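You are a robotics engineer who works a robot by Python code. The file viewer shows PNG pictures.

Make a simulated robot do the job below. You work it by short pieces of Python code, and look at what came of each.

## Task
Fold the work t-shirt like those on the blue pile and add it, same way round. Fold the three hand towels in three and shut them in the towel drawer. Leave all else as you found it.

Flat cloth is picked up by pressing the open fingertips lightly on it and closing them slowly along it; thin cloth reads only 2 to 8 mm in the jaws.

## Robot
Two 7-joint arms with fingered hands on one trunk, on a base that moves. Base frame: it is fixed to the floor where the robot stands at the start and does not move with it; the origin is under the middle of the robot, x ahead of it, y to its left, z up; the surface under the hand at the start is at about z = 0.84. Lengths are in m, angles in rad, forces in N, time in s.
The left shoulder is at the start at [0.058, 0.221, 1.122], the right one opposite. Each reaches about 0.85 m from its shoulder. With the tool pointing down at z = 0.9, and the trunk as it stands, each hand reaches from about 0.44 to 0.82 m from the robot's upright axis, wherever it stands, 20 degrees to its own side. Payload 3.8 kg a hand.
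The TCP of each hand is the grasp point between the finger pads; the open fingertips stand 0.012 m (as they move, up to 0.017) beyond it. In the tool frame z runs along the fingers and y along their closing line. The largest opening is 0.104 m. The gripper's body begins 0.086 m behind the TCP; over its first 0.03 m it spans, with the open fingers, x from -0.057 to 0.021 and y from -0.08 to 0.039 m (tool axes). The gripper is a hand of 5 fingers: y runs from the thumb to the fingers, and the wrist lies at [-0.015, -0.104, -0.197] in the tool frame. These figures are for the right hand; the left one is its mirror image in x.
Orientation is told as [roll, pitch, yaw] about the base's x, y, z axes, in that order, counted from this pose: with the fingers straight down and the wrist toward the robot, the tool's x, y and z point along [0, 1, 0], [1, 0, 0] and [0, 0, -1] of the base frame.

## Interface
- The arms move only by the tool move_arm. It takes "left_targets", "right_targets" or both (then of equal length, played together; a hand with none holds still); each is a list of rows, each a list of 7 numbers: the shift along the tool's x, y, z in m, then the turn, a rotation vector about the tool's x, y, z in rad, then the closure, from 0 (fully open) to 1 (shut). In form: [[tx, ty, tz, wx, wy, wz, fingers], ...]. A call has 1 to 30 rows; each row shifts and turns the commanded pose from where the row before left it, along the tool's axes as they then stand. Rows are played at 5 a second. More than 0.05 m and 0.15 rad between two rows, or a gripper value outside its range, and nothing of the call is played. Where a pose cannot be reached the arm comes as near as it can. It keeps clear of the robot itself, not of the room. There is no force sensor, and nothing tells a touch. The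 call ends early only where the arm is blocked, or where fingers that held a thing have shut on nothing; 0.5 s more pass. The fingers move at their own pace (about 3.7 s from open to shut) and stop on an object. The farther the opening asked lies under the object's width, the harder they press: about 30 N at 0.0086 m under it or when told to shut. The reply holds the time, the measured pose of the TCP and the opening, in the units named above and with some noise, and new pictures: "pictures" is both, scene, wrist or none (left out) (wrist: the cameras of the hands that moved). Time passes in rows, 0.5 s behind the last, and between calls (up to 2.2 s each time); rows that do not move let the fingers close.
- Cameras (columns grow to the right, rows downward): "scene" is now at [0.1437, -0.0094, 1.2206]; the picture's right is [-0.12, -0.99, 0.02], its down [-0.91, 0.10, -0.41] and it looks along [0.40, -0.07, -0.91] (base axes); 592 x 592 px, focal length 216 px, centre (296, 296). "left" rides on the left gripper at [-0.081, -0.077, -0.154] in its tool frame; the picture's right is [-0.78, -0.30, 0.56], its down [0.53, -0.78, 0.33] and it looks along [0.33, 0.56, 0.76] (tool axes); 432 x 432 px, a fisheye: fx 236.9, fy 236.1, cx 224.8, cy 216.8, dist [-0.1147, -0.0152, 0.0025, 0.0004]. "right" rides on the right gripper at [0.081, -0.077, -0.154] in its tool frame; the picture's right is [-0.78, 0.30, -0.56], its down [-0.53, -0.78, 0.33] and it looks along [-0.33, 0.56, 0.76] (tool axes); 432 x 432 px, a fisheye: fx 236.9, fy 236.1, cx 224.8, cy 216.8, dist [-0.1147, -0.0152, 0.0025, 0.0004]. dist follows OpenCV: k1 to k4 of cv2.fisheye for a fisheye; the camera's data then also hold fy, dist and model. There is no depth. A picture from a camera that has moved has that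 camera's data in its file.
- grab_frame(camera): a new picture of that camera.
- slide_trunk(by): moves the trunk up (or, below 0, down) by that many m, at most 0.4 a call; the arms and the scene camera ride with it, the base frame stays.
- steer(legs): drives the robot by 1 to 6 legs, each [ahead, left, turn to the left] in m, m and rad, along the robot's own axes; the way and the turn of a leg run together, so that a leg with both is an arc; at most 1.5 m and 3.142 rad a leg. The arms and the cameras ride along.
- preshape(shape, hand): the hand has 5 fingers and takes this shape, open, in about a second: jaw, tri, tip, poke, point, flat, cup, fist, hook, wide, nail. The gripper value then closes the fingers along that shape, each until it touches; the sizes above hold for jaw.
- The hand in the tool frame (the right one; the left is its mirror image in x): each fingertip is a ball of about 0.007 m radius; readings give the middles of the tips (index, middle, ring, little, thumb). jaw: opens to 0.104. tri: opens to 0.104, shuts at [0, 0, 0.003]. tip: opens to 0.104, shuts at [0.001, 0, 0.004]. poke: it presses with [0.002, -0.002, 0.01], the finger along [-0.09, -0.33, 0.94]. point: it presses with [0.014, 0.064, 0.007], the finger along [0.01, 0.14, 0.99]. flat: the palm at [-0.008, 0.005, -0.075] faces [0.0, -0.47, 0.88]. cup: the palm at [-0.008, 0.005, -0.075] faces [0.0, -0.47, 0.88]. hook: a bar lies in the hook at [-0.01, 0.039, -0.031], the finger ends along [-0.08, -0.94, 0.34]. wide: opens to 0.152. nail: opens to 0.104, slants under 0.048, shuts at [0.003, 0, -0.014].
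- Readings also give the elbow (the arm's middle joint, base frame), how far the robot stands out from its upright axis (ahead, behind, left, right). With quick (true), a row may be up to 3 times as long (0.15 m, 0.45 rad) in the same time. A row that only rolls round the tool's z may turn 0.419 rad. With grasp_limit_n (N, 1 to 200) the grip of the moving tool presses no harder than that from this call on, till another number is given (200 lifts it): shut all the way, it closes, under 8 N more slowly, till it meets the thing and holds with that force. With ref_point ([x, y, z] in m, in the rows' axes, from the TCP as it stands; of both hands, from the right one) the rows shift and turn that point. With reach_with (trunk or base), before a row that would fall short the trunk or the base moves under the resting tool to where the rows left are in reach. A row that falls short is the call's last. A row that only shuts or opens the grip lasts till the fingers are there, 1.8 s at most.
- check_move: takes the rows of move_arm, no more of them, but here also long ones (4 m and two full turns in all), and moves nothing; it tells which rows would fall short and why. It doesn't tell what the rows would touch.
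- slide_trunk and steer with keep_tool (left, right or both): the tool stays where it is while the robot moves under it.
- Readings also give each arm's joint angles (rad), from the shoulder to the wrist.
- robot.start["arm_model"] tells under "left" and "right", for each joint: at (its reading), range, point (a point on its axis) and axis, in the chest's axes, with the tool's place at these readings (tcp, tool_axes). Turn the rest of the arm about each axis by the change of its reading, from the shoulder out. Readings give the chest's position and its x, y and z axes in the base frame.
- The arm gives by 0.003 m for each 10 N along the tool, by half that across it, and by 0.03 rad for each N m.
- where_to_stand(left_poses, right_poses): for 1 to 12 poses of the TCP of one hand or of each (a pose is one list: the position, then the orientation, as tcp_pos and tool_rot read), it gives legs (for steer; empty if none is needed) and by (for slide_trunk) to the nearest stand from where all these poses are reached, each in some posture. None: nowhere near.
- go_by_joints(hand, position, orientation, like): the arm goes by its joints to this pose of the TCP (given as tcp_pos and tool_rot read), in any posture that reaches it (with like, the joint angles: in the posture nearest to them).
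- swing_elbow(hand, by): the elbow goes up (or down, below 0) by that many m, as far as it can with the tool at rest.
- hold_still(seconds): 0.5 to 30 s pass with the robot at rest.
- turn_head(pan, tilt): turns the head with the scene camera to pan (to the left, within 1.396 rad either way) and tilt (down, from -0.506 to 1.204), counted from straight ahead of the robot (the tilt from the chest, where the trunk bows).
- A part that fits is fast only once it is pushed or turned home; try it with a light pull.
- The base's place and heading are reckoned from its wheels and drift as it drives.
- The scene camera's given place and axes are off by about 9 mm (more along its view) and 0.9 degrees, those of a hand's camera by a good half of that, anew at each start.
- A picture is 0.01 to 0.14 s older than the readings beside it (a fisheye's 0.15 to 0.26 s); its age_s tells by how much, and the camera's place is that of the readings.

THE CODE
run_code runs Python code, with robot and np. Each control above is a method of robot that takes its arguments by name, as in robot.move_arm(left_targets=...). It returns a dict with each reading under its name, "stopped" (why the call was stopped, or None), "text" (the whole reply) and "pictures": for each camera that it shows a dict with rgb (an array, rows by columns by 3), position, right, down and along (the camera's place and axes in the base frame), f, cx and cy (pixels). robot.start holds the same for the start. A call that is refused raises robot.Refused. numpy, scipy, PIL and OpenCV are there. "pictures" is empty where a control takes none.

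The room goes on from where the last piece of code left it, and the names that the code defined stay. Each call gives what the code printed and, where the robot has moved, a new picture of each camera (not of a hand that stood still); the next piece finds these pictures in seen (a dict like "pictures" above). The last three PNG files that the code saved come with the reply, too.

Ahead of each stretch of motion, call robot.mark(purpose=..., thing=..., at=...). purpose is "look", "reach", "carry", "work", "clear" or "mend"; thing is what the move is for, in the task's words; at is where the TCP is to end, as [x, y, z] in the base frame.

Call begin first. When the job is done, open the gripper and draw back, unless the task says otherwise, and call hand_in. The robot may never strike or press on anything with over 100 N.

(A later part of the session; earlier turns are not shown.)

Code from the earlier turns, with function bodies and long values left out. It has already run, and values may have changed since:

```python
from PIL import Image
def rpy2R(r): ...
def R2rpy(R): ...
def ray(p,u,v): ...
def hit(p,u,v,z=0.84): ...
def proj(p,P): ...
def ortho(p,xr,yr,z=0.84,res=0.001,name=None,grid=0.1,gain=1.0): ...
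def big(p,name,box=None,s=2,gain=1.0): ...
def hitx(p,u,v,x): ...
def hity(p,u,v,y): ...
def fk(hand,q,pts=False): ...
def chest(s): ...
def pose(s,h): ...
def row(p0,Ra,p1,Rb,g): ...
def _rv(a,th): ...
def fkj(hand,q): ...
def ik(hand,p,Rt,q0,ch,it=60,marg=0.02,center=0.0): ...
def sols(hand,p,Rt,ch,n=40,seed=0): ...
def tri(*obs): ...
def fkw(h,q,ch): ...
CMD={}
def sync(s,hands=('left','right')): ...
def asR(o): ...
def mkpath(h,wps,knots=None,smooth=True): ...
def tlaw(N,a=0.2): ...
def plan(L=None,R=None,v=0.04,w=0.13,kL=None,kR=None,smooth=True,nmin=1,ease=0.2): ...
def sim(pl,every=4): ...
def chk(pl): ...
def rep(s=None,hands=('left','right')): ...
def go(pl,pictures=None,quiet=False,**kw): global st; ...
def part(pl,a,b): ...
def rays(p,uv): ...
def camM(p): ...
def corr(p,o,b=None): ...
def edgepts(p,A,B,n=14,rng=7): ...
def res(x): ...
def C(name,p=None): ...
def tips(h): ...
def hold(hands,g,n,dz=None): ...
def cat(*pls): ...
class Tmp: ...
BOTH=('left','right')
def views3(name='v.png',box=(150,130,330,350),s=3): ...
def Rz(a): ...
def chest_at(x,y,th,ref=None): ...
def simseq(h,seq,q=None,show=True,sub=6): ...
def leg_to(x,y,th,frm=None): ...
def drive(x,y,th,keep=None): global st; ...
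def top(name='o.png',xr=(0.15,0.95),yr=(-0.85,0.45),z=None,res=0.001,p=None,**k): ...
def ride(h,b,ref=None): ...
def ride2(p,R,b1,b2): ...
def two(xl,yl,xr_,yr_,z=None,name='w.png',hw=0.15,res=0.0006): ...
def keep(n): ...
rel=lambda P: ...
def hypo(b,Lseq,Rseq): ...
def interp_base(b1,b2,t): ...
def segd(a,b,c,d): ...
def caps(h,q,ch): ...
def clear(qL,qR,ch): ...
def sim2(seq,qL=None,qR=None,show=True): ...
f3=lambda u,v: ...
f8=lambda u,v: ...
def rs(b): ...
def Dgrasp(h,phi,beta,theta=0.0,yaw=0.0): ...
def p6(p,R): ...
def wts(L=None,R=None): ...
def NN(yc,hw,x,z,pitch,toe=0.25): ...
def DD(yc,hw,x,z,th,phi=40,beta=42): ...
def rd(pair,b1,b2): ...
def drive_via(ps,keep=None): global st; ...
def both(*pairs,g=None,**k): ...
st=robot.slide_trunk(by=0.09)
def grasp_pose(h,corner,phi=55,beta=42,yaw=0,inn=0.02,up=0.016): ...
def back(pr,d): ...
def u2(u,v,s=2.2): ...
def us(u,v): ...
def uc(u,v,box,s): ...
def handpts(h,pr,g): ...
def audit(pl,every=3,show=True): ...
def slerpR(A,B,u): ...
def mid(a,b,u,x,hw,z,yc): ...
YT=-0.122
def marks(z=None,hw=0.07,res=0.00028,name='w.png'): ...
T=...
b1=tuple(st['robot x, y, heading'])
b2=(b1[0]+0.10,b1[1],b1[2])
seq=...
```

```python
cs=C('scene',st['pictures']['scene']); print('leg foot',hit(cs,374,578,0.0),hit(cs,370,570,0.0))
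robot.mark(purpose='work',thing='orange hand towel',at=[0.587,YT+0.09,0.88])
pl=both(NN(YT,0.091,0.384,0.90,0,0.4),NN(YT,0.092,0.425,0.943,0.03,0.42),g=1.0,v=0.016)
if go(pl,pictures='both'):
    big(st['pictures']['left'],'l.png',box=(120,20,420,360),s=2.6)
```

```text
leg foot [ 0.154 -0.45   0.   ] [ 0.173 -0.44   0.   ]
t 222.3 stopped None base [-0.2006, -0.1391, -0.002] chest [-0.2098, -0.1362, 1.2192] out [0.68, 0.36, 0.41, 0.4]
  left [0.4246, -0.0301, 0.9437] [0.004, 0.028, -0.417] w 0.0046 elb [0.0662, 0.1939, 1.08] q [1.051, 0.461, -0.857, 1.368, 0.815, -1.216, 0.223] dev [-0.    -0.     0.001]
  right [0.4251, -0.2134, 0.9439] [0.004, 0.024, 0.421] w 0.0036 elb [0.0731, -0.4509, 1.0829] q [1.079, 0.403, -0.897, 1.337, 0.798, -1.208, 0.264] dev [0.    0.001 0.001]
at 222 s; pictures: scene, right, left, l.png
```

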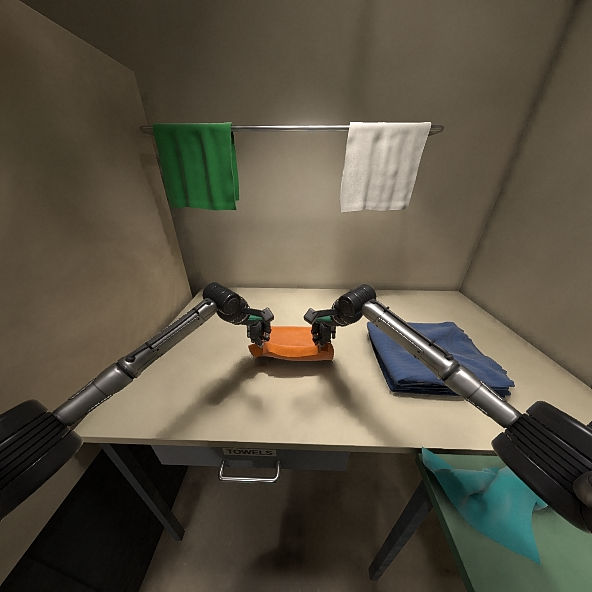

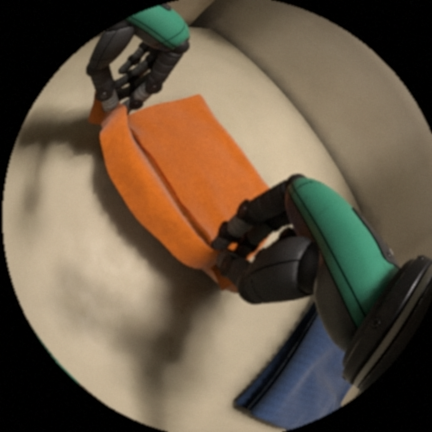

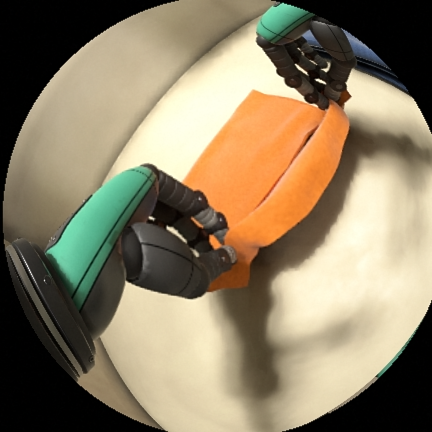

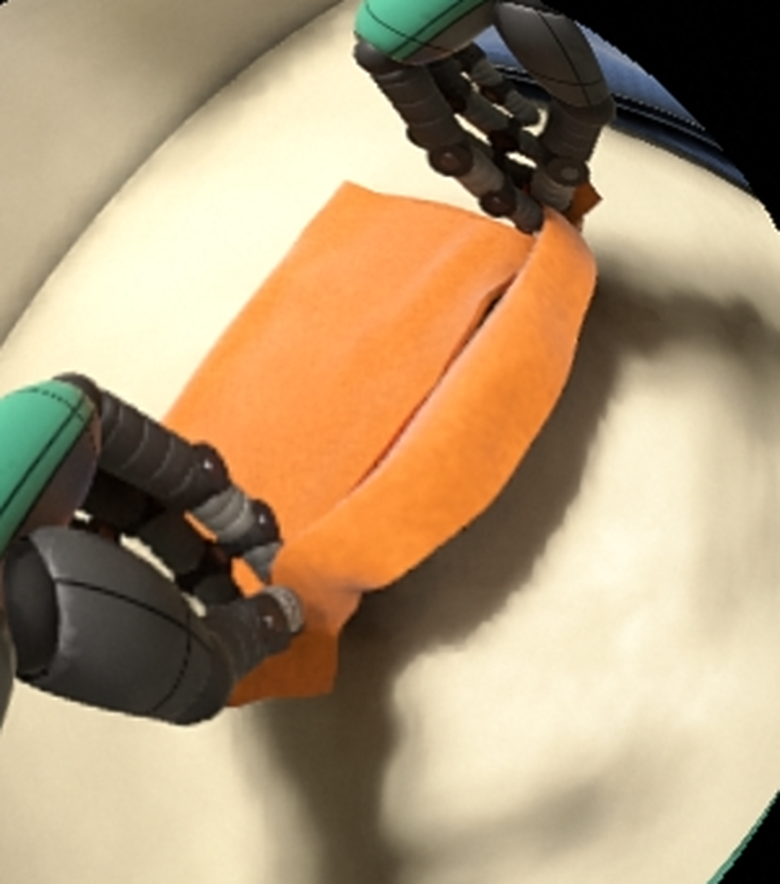

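```python
b1=tuple(st['robot x, y, heading'])
ok=drive(b1[0]+0.105,b1[1],b1[2])
for h in BOTH: CMD[h][2]=1.0
if ok:
    pl=both(NN(YT,0.092,0.568,0.912,0.08,0.42),NN(YT,0.092,0.585,0.880,0.10,0.42),g=1.0,v=0.016)
    audit(pl,show=False)
    if chk(pl): go(pl,pictures='both')
    big(st['pictures']['left'],'l.png',box=(120,20,420,360),s=2.6); big(st['pictures']['right'],'r.png',box=(10,20,310,360),s=2.6)
    top('o.png',(0.35,0.75),(-0.4,0.15),res=0.0006,grid=0.05)
```

```text
t 224.2 stopped None base [-0.0951, -0.1336, 0.004] chest [-0.104, -0.1359, 1.2192] out [0.68, 0.37, 0.41, 0.4]
  left [0.5298, -0.0303, 0.9424] [0.002, 0.03, -0.417] w 0.0046 elb [0.1701, 0.1942, 1.08] q [1.049, 0.459, -0.857, 1.367, 0.815, -1.215, 0.223] dev [ 0.105 -0.    -0.001]
  right [0.5306, -0.2132, 0.9428] [0.005, 0.026, 0.421] w 0.0036 elb [0.178, -0.4509, 1.0831] q [1.077, 0.403, -0.897, 1.335, 0.798, -1.208, 0.264] dev [ 0.106  0.001 -0.   ]
rows 7 minclear (np.float64(0.022), 'cam', 'cam') err 0.0000 Lelb ymax 0.187 zmin 1.082 Relb ymin -0.444 zmin 1.085
CHECK: every row is in reach
t 226.1 stopped None base [-0.0954, -0.1336, 0.004] chest [-0.1054, -0.1359, 1.2192] out [0.74, 0.37, 0.34, 0.34]
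  left [0.5842, -0.0307, 0.8806] [0.0, 0.096, -0.417] w 0.0046 elb [0.1999, 0.123, 1.099] q [1.164, 0.209, -0.876, 0.78, 0.852, -1.047, -0.028] dev [-0.001 -0.001  0.001]
  right [0.5839, -0.2134, 0.8811] [0.0, 0.096, 0.424] w 0.0036 elb [0.2039, -0.3769, 1.1043] q [1.187, 0.148, -0.908, 0.735, 0.843, -1.031, 0.002] dev [-0.001  0.001  0.001]
at 226 s; pictures: scene, right, left, l.png, r.png, o.png
```

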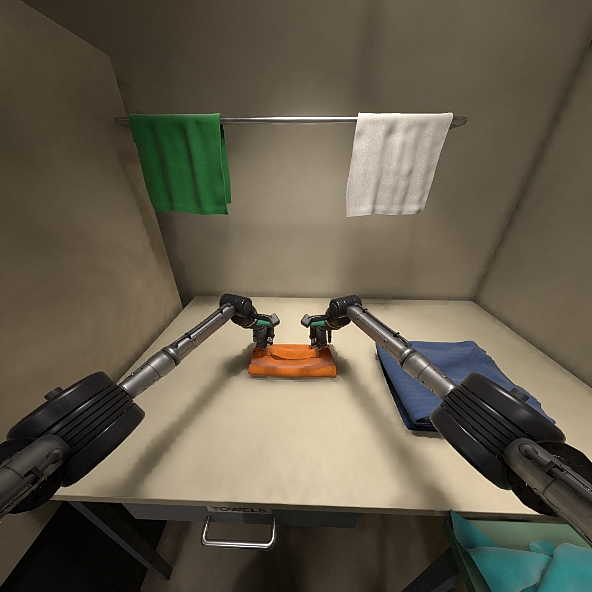

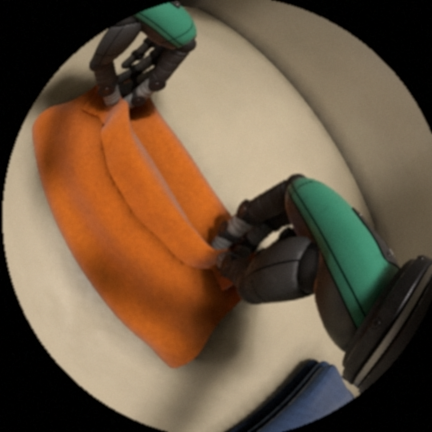

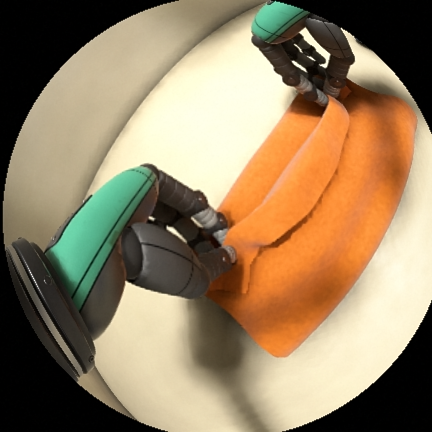

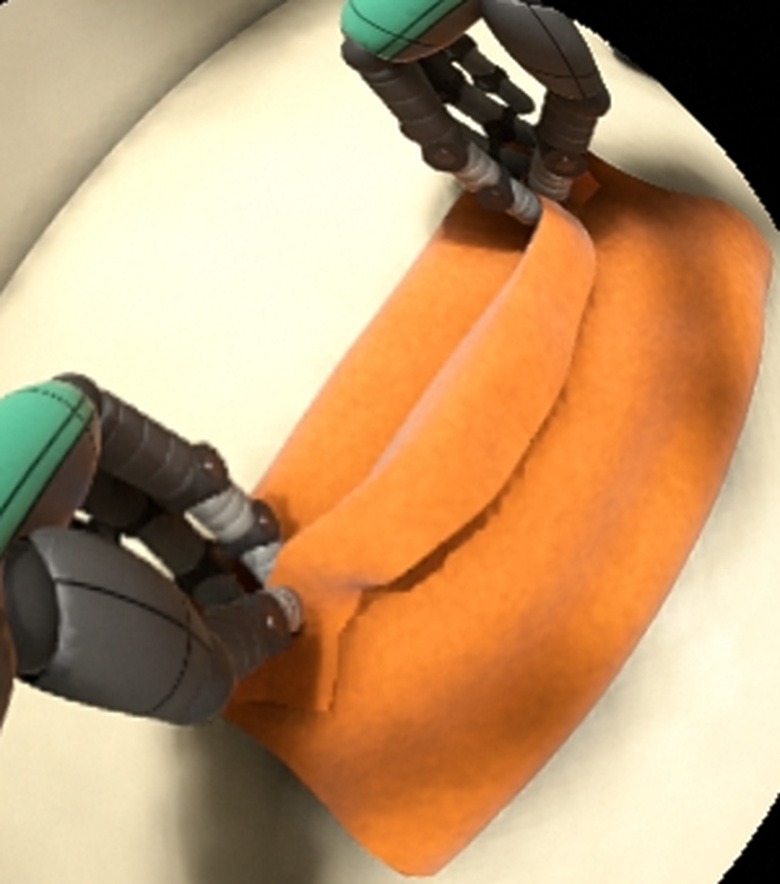

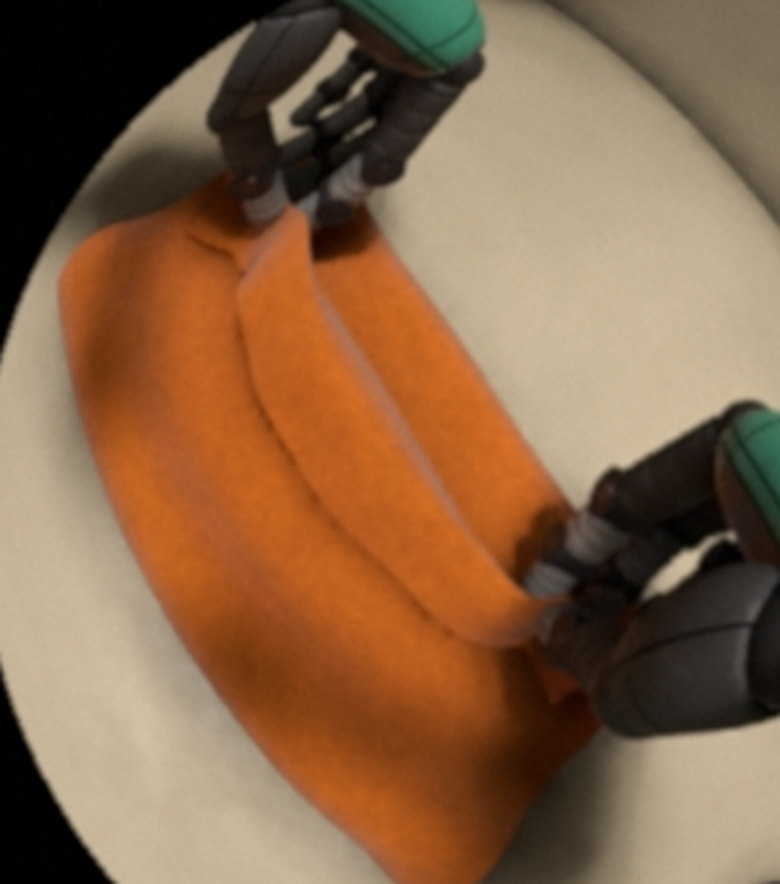

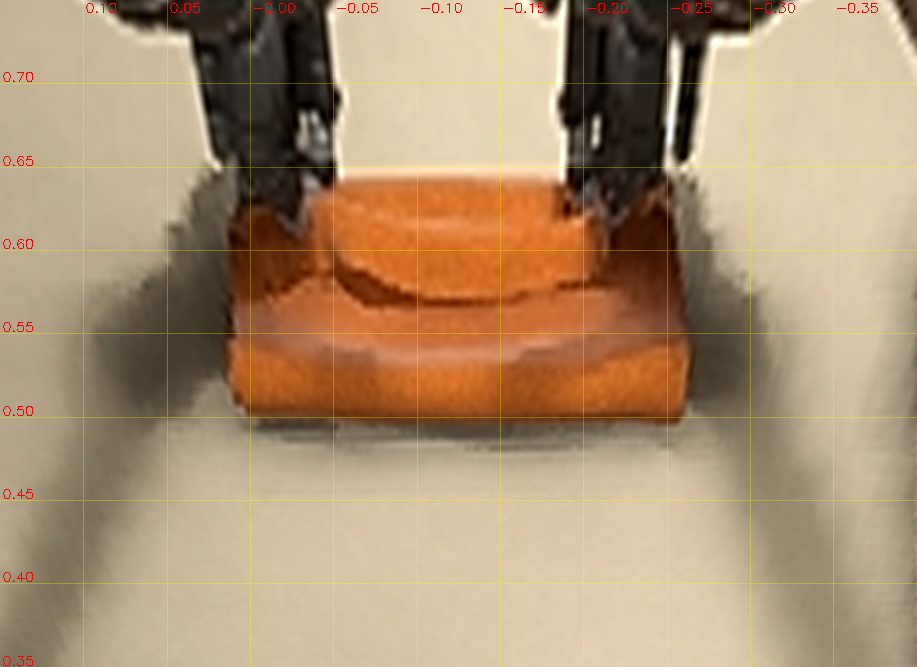

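```python
robot.mark(purpose='clear',thing='orange hand towel',at=[0.635,YT+0.095,0.925])
pl=both(NN(YT,0.092,0.597,0.883,0.08,0.42),NN(YT,0.093,0.615,0.896,0.03,0.42),NN(YT,0.095,0.638,0.922,-0.04,0.42),g=[0.8,0.6,0.55],kn=[0.36,0.72,1],nmin=12,ease=0.1)
audit(pl,3)
if chk(pl): go(pl,pictures='both')
big(st['pictures']['left'],'l.png',box=(120,20,420,400),s=2.4); big(st['pictures']['right'],'r.png',box=(10,20,310,400),s=2.4)
top('o.png',(0.35,0.75),(-0.4,0.15),res=0.0006,grid=0.05,z=0.855)
```

```text
2  l [ 0.592 -0.03   0.881] g0.87 q [ 1.19  0.18 -0.87  0.7   0.86 -1.02 -0.07] elb [0.2  0.11 1.11] low 0.869 r [ 0.592 -0.214  0.881] g0.87 q [ 1.21  0.11 -0.9   0.65  0.85 -1.   -0.04] elb [ 0.21 -0.37  1.11] low 0.869 0.023
5  l [ 0.603 -0.03   0.886] g0.72 q [ 1.22  0.15 -0.86  0.63  0.88 -0.98 -0.11] elb [0.21 0.11 1.11] low 0.874 r [ 0.603 -0.214  0.886] g0.72 q [ 1.24  0.08 -0.89  0.57  0.87 -0.96 -0.08] elb [ 0.21 -0.36  1.12] low 0.874 0.027
8  l [ 0.618 -0.029  0.899] g0.59 q [ 1.25  0.12 -0.84  0.56  0.9  -0.94 -0.16] elb [0.21 0.1  1.12] low 0.887 r [ 0.618 -0.215  0.899] g0.59 q [ 1.28  0.05 -0.87  0.48  0.89 -0.91 -0.14] elb [ 0.21 -0.35  1.13] low 0.887 0.035
11  l [ 0.638 -0.027  0.922] g0.55 q [ 1.32  0.09 -0.81  0.45  0.93 -0.88 -0.24] elb [0.22 0.09 1.14] low 0.911 r [ 0.638 -0.217  0.922] g0.55 q [ 1.36  0.   -0.83  0.34  0.93 -0.85 -0.23] elb [ 0.22 -0.34  1.15] low 0.911 0.046
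rows 12 minclear (np.float64(0.022), 'cam', 'cam') err 0.0002 Lelb ymax 0.119 zmin 1.101 Relb ymin -0.373 zmin 1.107
CHECK: every row is in reach
t 229.1 stopped None base [-0.0954, -0.1336, 0.004] chest [-0.1055, -0.1357, 1.2192] out [0.8, 0.37, 0.34, 0.34]
  left [0.6373, -0.027, 0.9227] [0.0, -0.04, -0.419] w 0.0452 elb [0.2168, 0.091, 1.1391] q [1.307, 0.094, -0.799, 0.469, 0.916, -0.89, -0.229] dev [-0.001 -0.     0.001]
  right [0.6367, -0.2168, 0.923] [0.0, -0.037, 0.424] w 0.0461 elb [0.219, -0.337, 1.1521] q [1.353, 0.005, -0.819, 0.354, 0.922, -0.859, -0.23] dev [-0.001  0.     0.001]
at 229 s; pictures: scene, right, left, l.png, r.png, o.png
```

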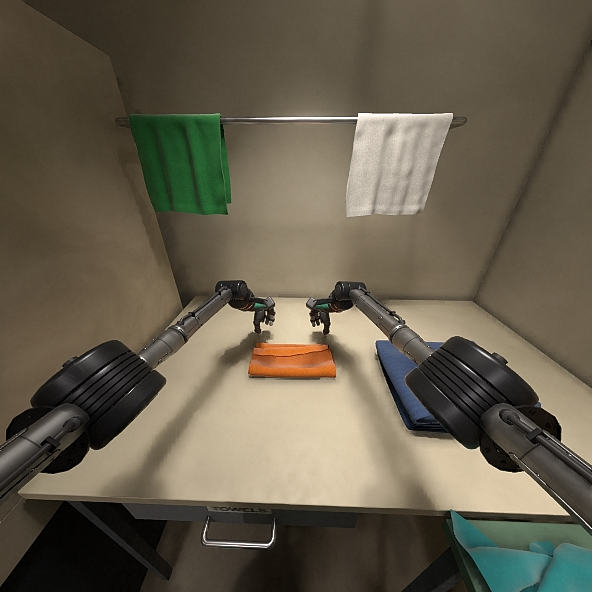

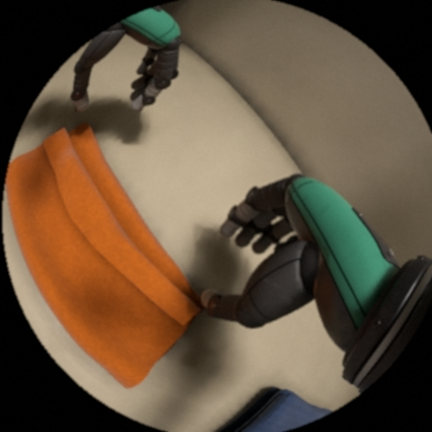

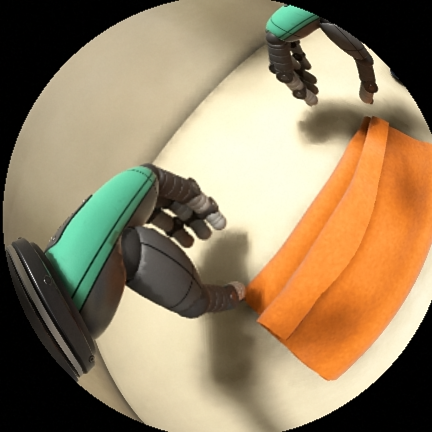

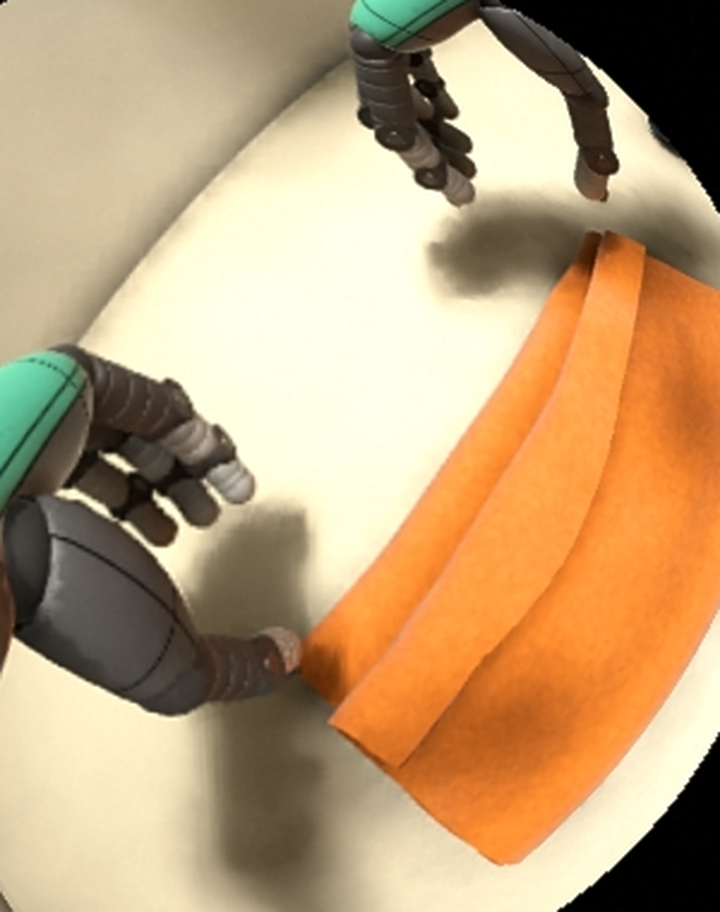

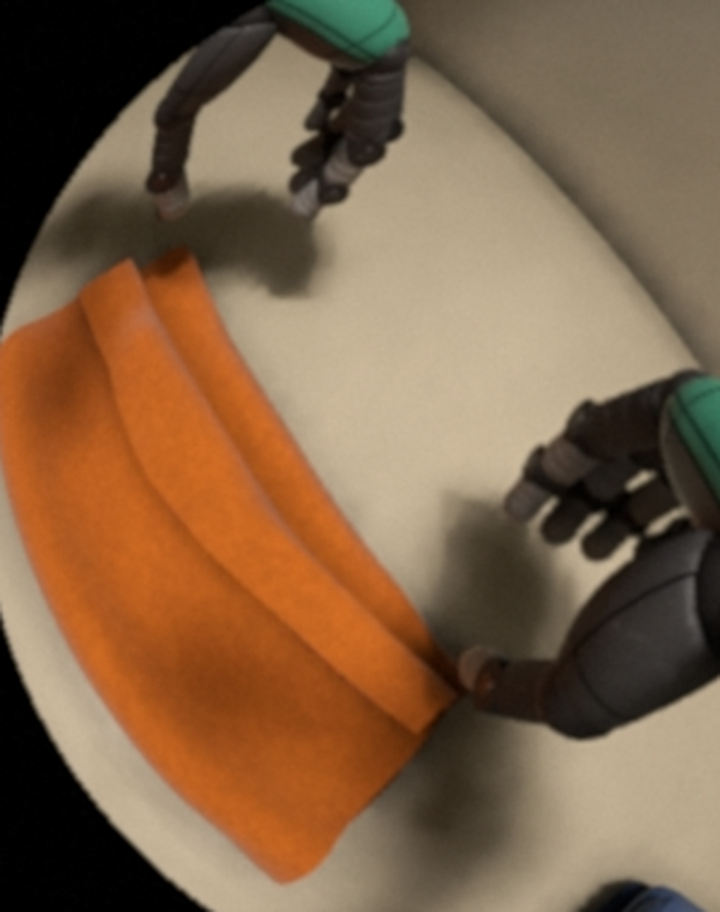

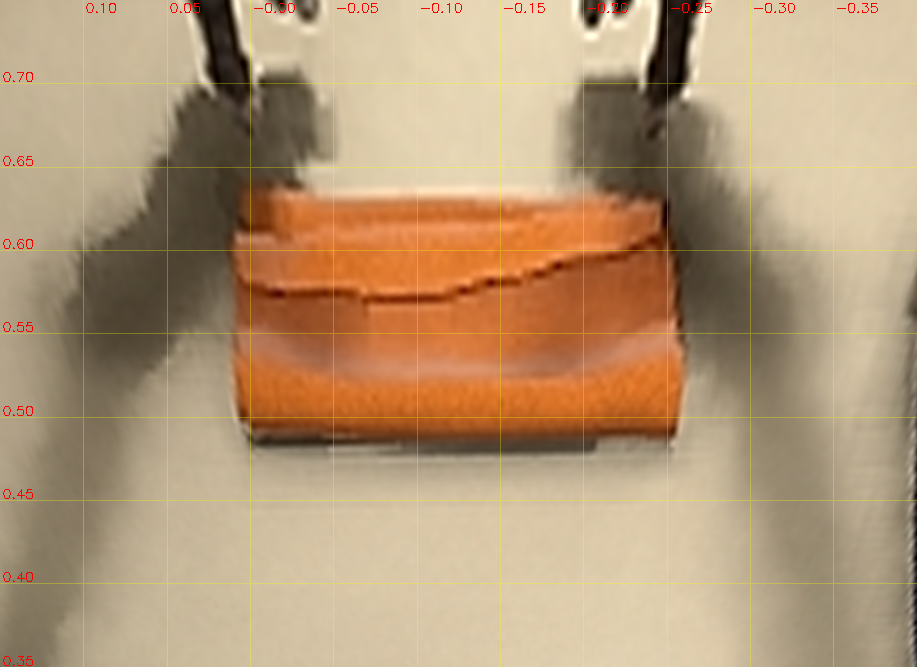

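```python
keep('o_hem')
P=st['pictures']; cl,cr,cs=C('left',P['left']),C('right',P['right']),C('scene',P['scene'])
def ul(u,v): return uc(u,v,(120,20),2.4)
def ur(u,v): return uc(u,v,(10,20),2.4)
print('hem edge left corner',tri((cl,*ul(402,767)),(cr,*ur(80,297))))
print('hem fold left corner',tri((cl,*ul(330,722)),(cr,*ur(133,260))))
print('hem edge right corner',tri((cl,*ul(646,248)),(cr,*ur(421,735))))
print('hem fold right corner',tri((cl,*ul(606,232)),(cr,*ur(458,692))))
print('far fold left',tri((cl,*ul(300,645)),(cr,*ur(188,248))))
rows=[]
for z in (0.856,0.868):
    ims=[np.array(ortho(c,(0.46,0.67),(-0.28,0.04),z=z,res=0.0007,grid=0.05,gain=g)) for c,g in ((cs,1),(cl,1),(cr,1.25))]
    rows.append(np.hstack(ims))
Image.fromarray(np.vstack(rows)).save('w.png')
big(P['scene'],'s.png',box=(235,325,350,390),s=9)
```

```text
hem edge left corner (array([0.562, 0.002, 0.861]), np.float64(0.0019))
hem fold left corner (array([0.601, 0.011, 0.856]), np.float64(0.0013))
hem edge right corner (array([ 0.587, -0.245,  0.879]), np.float64(0.0014))
hem fold right corner (array([ 0.611, -0.243,  0.879]), np.float64(0.0015))
far fold left (array([ 0.63 , -0.007,  0.866]), np.float64(0.0003))
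at 229 s; pictures: w.png, s.png
```

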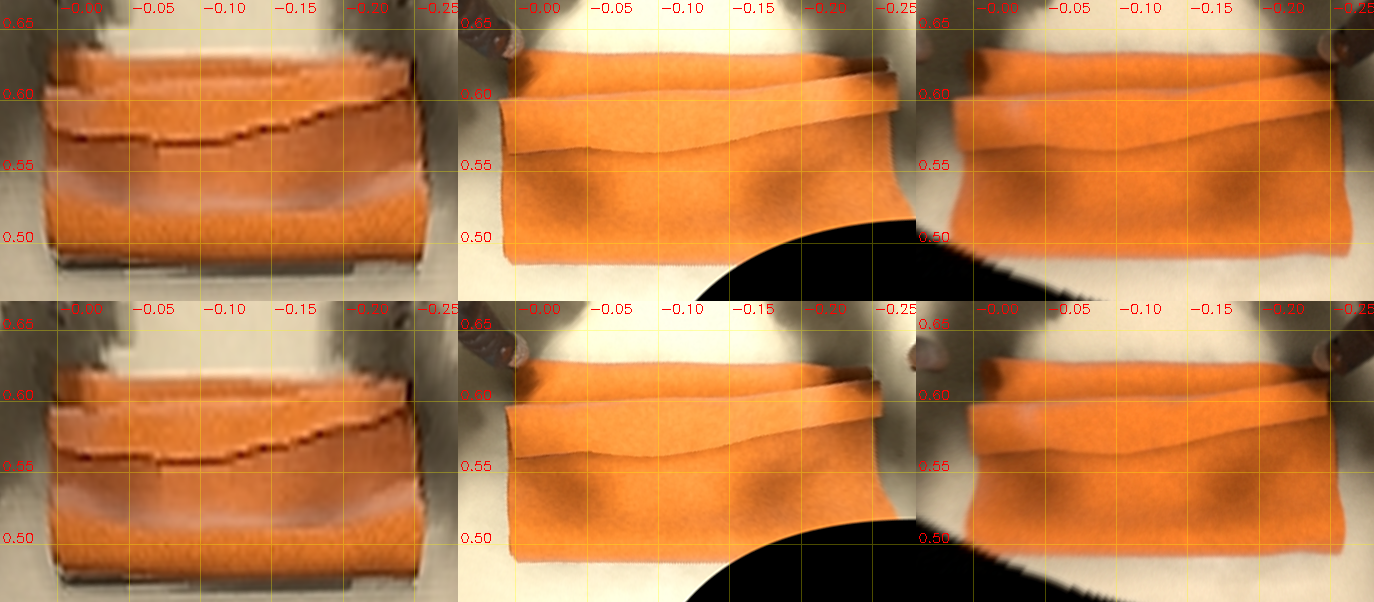

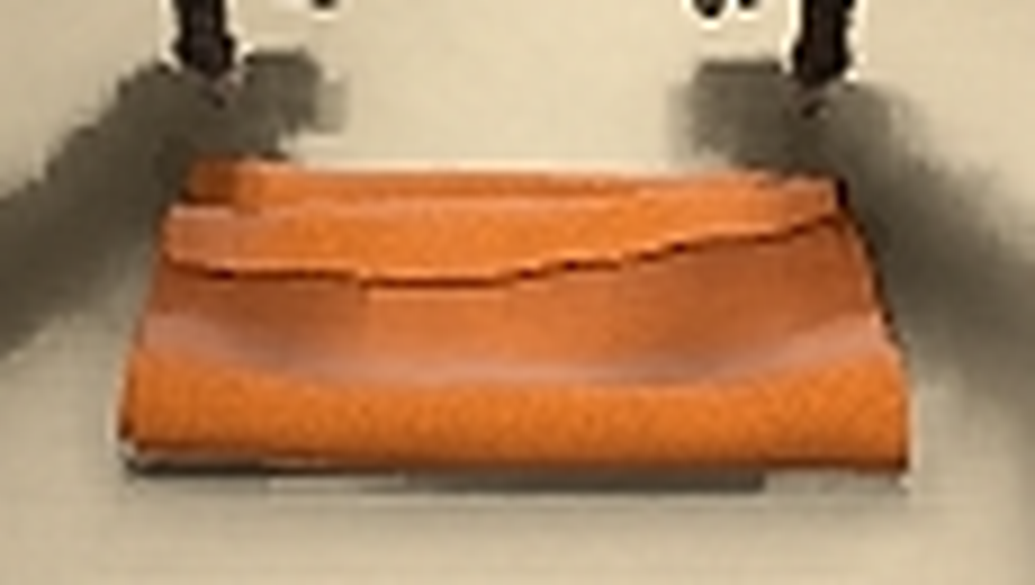

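```python
def N2(xl,xr,hw,zl,zr,pitch,toe,yc): return ([xl,yc+hw,zl],rpy2R([0,pitch,-toe])),([xr,yc-hw,zr],rpy2R([0,pitch,toe]))
YH=-0.119
robot.mark(purpose='mend',thing='orange hand towel',at=[0.564,YH+0.086,0.867])
pl=both(N2(0.585,0.595,0.089,0.912,0.912,-0.05,0.45,YH),N2(0.565,0.581,0.086,0.888,0.888,-0.05,0.46,YH),N2(0.564,0.580,0.086,0.867,0.868,-0.05,0.46,YH),g=[0.8,0.88,0.88],kn=[0.4,0.7,1],v=0.02,nmin=10)
audit(pl,3)
if chk(pl): go(pl,pictures='both')
print(tips('left').round(3),tips('right').round(3))
marks(z=0.862)
big(st['pictures']['left'],'l.png',box=(140,40,420,380),s=2.6); big(st['pictures']['right'],'r.png',box=(10,40,290,380),s=2.6,gain=1.3)
```

```text
2  l [ 0.598 -0.029  0.917] g0.72 q [ 1.12  0.29 -0.83  0.95  0.85 -0.99 -0.03] elb [0.19 0.15 1.09] low 0.905 r [ 0.605 -0.21   0.917] g0.72 q [ 1.17  0.2  -0.87  0.84  0.84 -0.96 -0.  ] elb [ 0.2  -0.39  1.1 ] low 0.905 0.043
5  l [ 0.568 -0.033  0.896] g0.86 q [ 1.02  0.37 -0.84  1.13  0.82 -0.99  0.05] elb [0.17 0.17 1.07] low 0.885 r [ 0.583 -0.205  0.896] g0.86 q [ 1.09  0.26 -0.89  0.98  0.81 -0.96  0.06] elb [ 0.19 -0.41  1.08] low 0.885 0.04
8  l [ 0.564 -0.033  0.871] g0.88 q [ 0.99  0.36 -0.85  1.11  0.81 -0.94  0.04] elb [0.17 0.17 1.06] low 0.860 r [ 0.58  -0.205  0.871] g0.88 q [ 1.06  0.25 -0.89  0.96  0.8  -0.91  0.05] elb [ 0.19 -0.41  1.07] low 0.861 0.039
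9  l [ 0.564 -0.033  0.867] g0.88 q [ 0.98  0.36 -0.85  1.1   0.8  -0.93  0.04] elb [0.17 0.17 1.06] low 0.856 r [ 0.58  -0.205  0.868] g0.88 q [ 1.06  0.24 -0.9   0.95  0.8  -0.9   0.04] elb [ 0.18 -0.41  1.07] low 0.857 0.039
rows 10 minclear (np.float64(0.039), 'cam', 'cam') err 0.0002 Lelb ymax 0.170 zmin 1.059 Relb ymin -0.409 zmin 1.072
CHECK: every row is in reach
t 231.6 stopped None base [-0.0954, -0.1336, 0.004] chest [-0.1059, -0.1359, 1.2188] out [0.73, 0.37, 0.38, 0.35]
  left [0.5631, -0.0329, 0.8684] [0.003, -0.054, -0.462] w 0.0137 elb [0.168, 0.17, 1.061] q [0.99, 0.374, -0.871, 1.117, 0.815, -0.929, 0.049] dev [-0.001  0.     0.001]
  right [0.5791, -0.2048, 0.8699] [-0.005, -0.054, 0.455] w 0.0127 elb [0.1849, -0.4089, 1.0729] q [1.063, 0.257, -0.918, 0.969, 0.798, -0.899, 0.07] dev [-0.001  0.     0.002]
[[ 0.572 -0.044  0.865]
 [ 0.579 -0.029  0.865]
 [ 0.588 -0.014  0.869]
 [ 0.595 -0.001  0.882]
 [ 0.55  -0.027  0.865]] [[ 0.588 -0.194  0.868]
 [ 0.596 -0.209  0.867]
 [ 0.604 -0.224  0.871]
 [ 0.611 -0.235  0.883]
 [ 0.566 -0.21   0.866]]
at 232 s; pictures: scene, right, left, w.png, l.png, r.png
```

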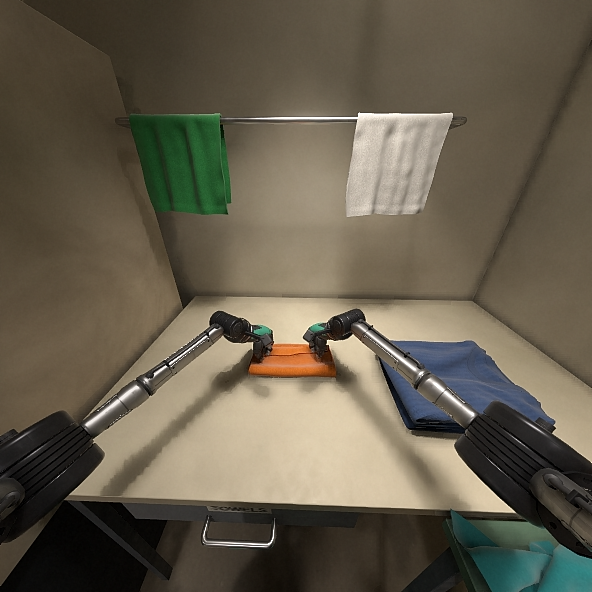

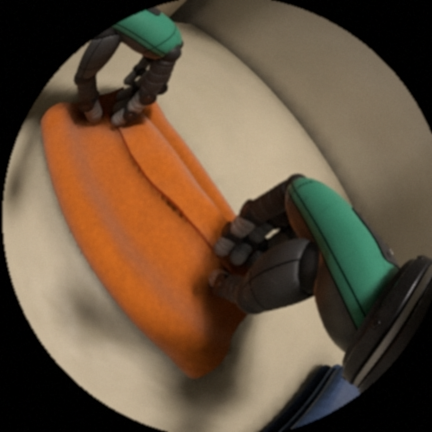

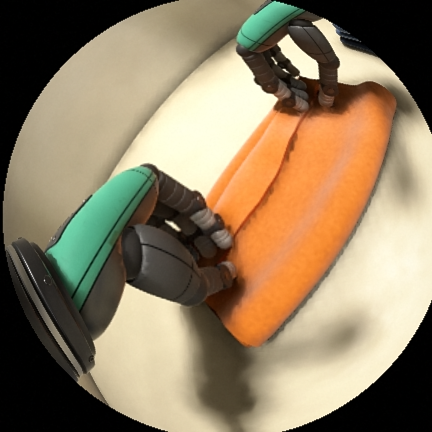

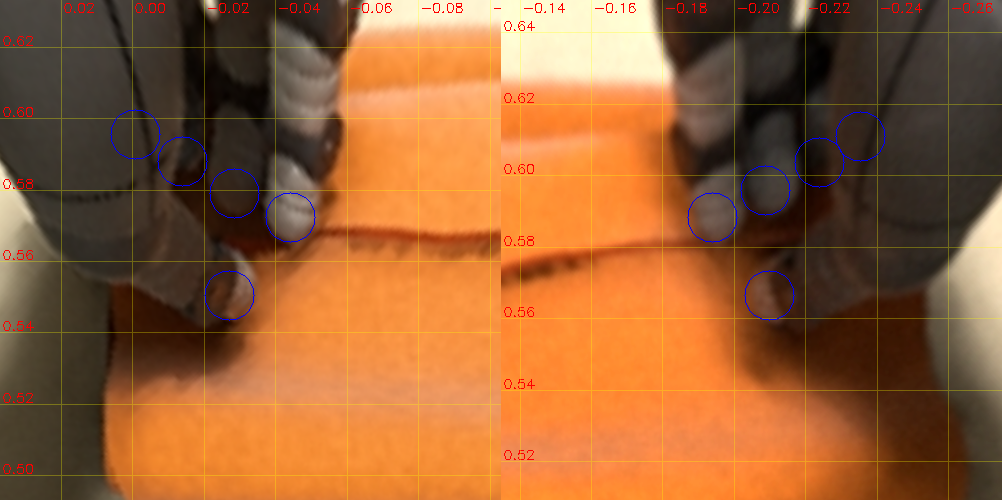

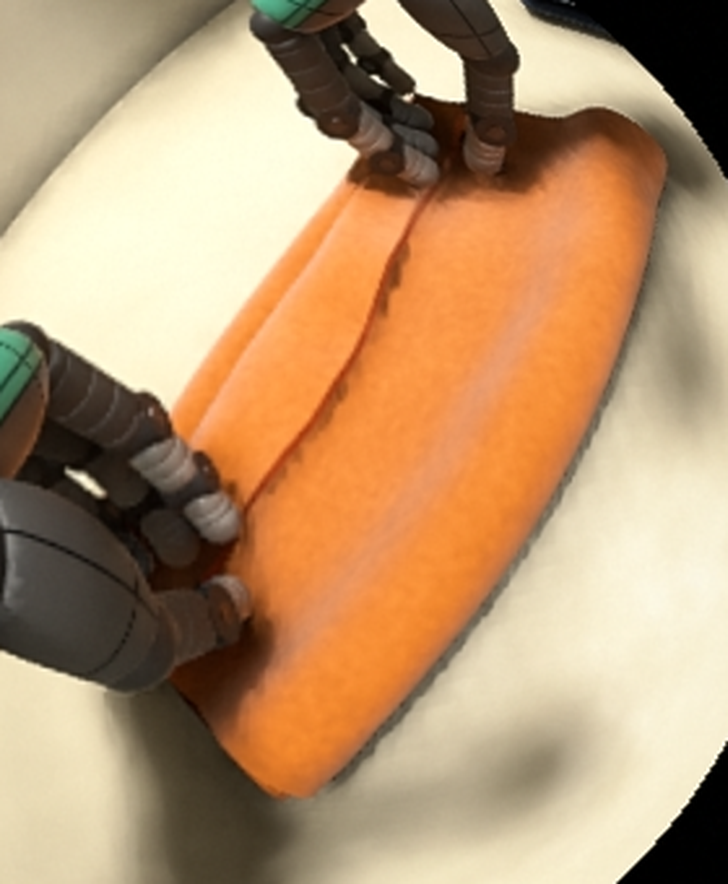

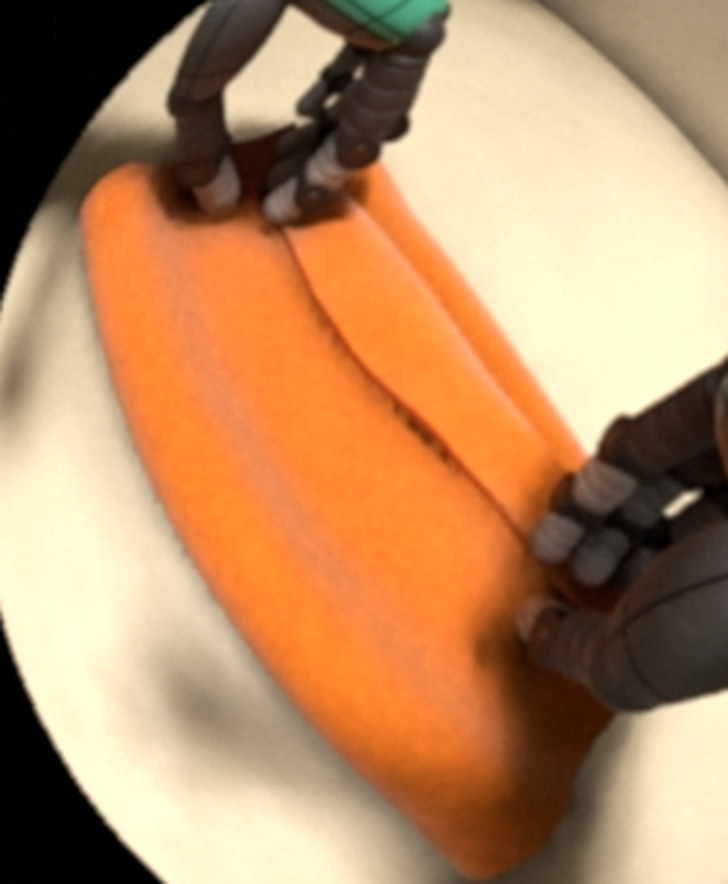

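```python
def spread(g,xtl,xtr,zi,toe,ydi=0.077,dz=0.0035):
    o=0.052*(1-g); sep=0.015+2*o; pitch=-dz/sep; out=[]
    for h,s,xt,z in (('left',1,xtl,zi[0]),('right',-1,xtr,zi[1])):
        R=rpy2R([0,pitch,-s*toe]); hp=handpts(h,(np.zeros(3),R),g)
        out.append((np.array([xt-hp[4,0],YH+s*ydi-hp[0,1],z-hp[0,2]]),R))
    return tuple(out)
gs=[0.86,0.7,0.5,0.3,0.12]; toes=[0.46,0.44,0.40,0.36,0.32]
ks=[spread(g,0.551,0.566,(0.8625,0.864) if g>0.4 else (0.861,0.862),t,ydi=0.076+0.006*(0.86-g)) for g,t in zip(gs,toes)]
pl=both(*ks,g=gs,kn=[0.12,0.31,0.55,0.79,1],nmin=17,ease=0.05)
audit(pl,3); 
robot.mark(purpose='mend',thing='orange hand towel',at=[float(v) for v in ks[-1][0][0]])
if chk(pl): go(pl,pictures='both')
print(tips('left').round(3),tips('right').round(3))
big(st['pictures']['left'],'l.png',box=(120,20,420,380),s=2.5); big(st['pictures']['right'],'r.png',box=(10,20,310,380),s=2.5,gain=1.2)
```

```text
2  l [ 0.565 -0.03   0.865] g0.82 q [ 0.95  0.4  -0.86  1.15  0.8  -0.86  0.06] elb [0.16 0.18 1.05] low 0.853 r [ 0.58  -0.208  0.866] g0.82 q [ 1.02  0.29 -0.91  1.02  0.79 -0.83  0.07] elb [ 0.18 -0.42  1.06] low 0.854 0.052
5  l [ 0.574 -0.026  0.865] g0.67 q [ 1.    0.36 -0.86  1.06  0.81 -0.89  0.05] elb [0.17 0.17 1.06] low 0.853 r [ 0.589 -0.212  0.866] g0.67 q [ 1.07  0.24 -0.91  0.91  0.8  -0.86  0.05] elb [ 0.19 -0.41  1.07] low 0.854 0.05
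8  l [ 0.581 -0.023  0.865] g0.52 q [ 1.02  0.33 -0.87  1.    0.8  -0.9   0.06] elb [0.18 0.16 1.07] low 0.853 r [ 0.596 -0.215  0.866] g0.52 q [ 1.1   0.21 -0.91  0.84  0.8  -0.86  0.06] elb [ 0.19 -0.4   1.08] low 0.855 0.047
11  l [ 0.589 -0.02   0.864] g0.37 q [ 1.05  0.3  -0.87  0.94  0.79 -0.9   0.06] elb [0.18 0.15 1.07] low 0.852 r [ 0.604 -0.218  0.865] g0.37 q [ 1.13  0.18 -0.91  0.76  0.8  -0.85  0.06] elb [ 0.2  -0.39  1.09] low 0.853 0.046
14  l [ 0.597 -0.017  0.863] g0.21 q [ 1.08  0.27 -0.87  0.87  0.78 -0.89  0.08] elb [0.19 0.14 1.08] low 0.852 r [ 0.612 -0.221  0.864] g0.21 q [ 1.16  0.14 -0.91  0.66  0.79 -0.83  0.06] elb [ 0.2  -0.37  1.1 ] low 0.853 0.043
16  l [ 0.602 -0.016  0.863] g0.12 q [ 1.09  0.25 -0.87  0.83  0.77 -0.88  0.09] elb [0.19 0.14 1.08] low 0.852 r [ 0.617 -0.222  0.864] g0.12 q [ 1.18  0.11 -0.91  0.6   0.79 -0.82  0.06] elb [ 0.2  -0.37  1.1 ] low 0.853 0.04
rows 17 minclear (np.float64(0.04), 'cam', 'cam') err 0.0002 Lelb ymax 0.178 zmin 1.052 Relb ymin -0.420 zmin 1.063
CHECK: every row is in reach
t 236.3 stopped None base [-0.0954, -0.1336, 0.004] chest [-0.1059, -0.1359, 1.2188] out [0.79, 0.37, 0.35, 0.34]
  left [0.6005, -0.0161, 0.865] [0.0, -0.035, -0.321] w 0.0872 elb [0.189, 0.1381, 1.079] q [1.084, 0.26, -0.859, 0.85, 0.764, -0.89, 0.089] dev [-0.001  0.     0.002]
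  right [0.6159, -0.2217, 0.8655] [0.003, -0.03, 0.321] w 0.0931 elb [0.204, -0.3658, 1.1021] q [1.182, 0.11, -0.894, 0.609, 0.785, -0.831, 0.054] dev [-0.001  0.     0.001]
[[ 0.642 -0.037  0.862]
 [ 0.651 -0.022  0.862]
 [ 0.651 -0.004  0.867]
 [ 0.656  0.01   0.879]
 [ 0.552 -0.     0.859]] [[ 0.665 -0.199  0.863]
 [ 0.669 -0.215  0.863]
 [ 0.675 -0.231  0.866]
 [ 0.678 -0.246  0.884]
 [ 0.564 -0.24   0.861]]
at 236 s; pictures: scene, right, left, l.png, r.png
```

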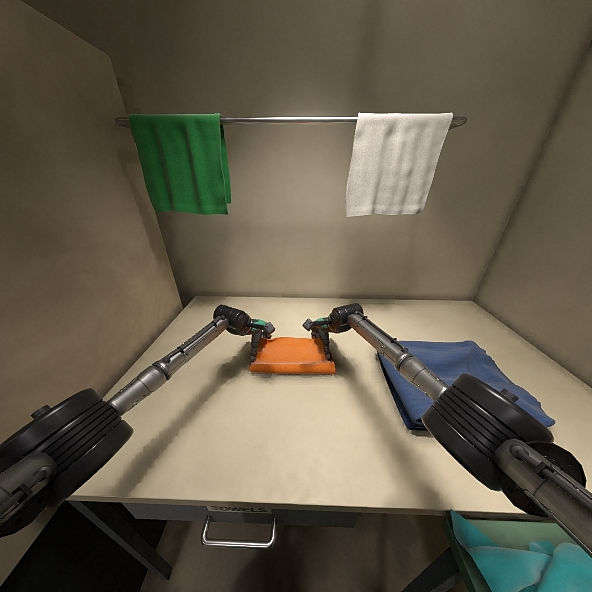

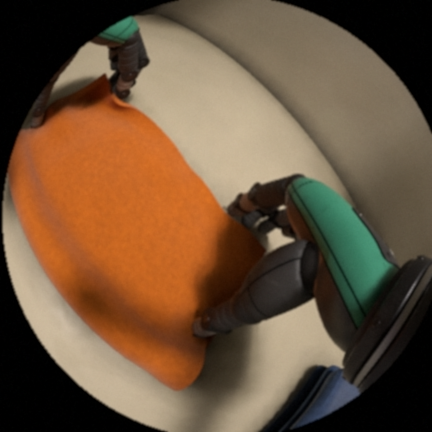

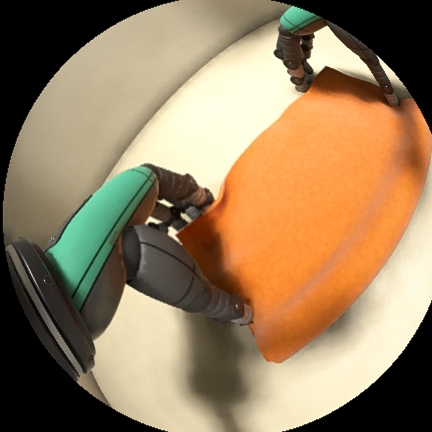

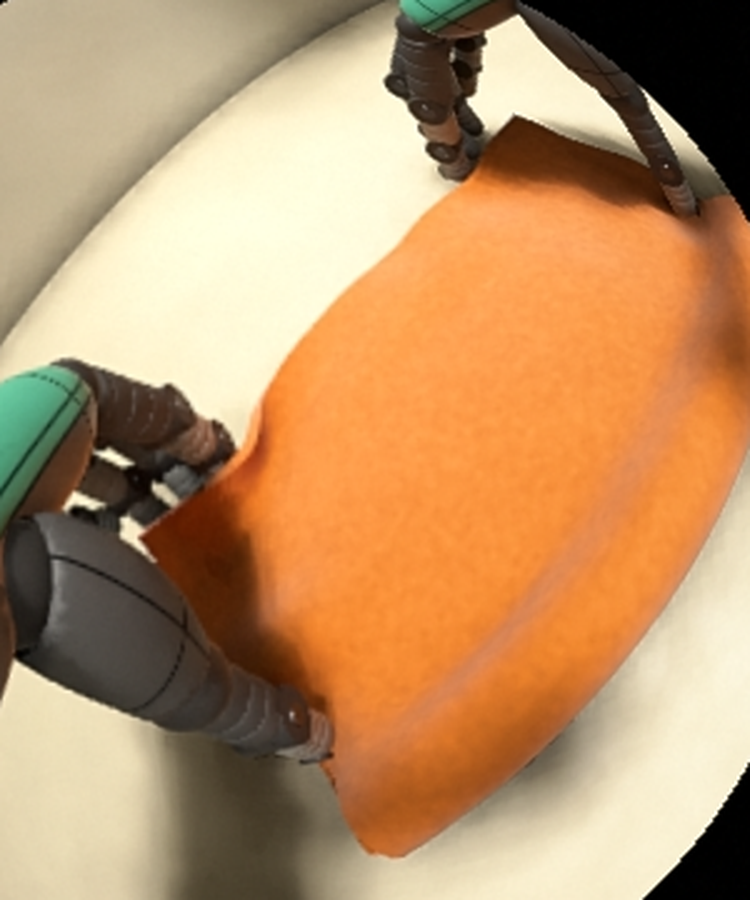

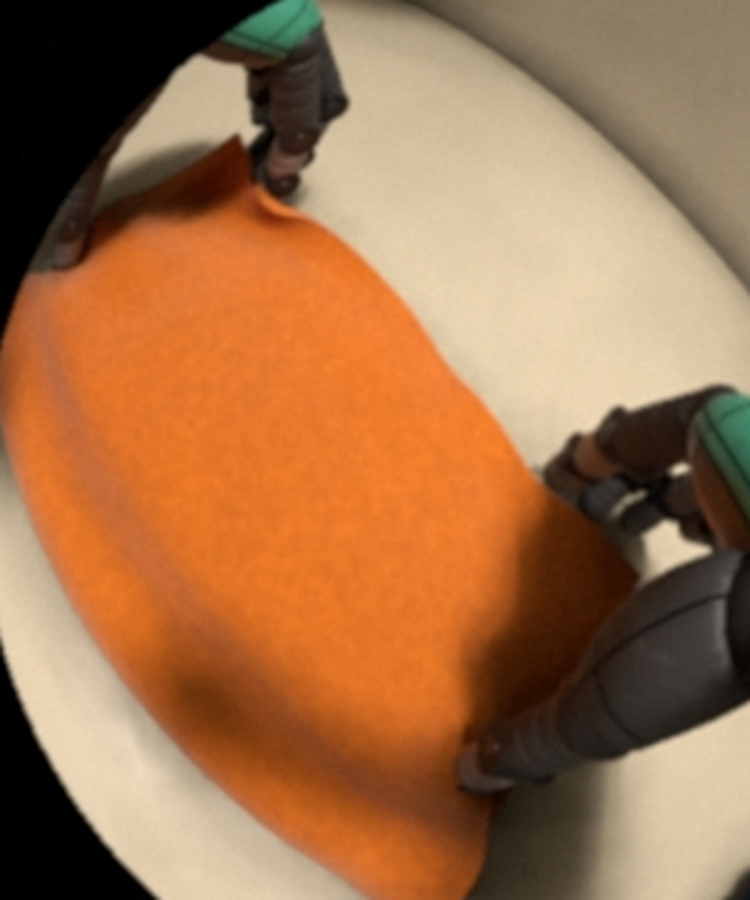

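```python
cs=C('scene',st['pictures']['scene']); big(st['pictures']['scene'],'s.png',box=(100,90,480,240),s=3)
```

```text
at 236 s; pictures: s.png
```

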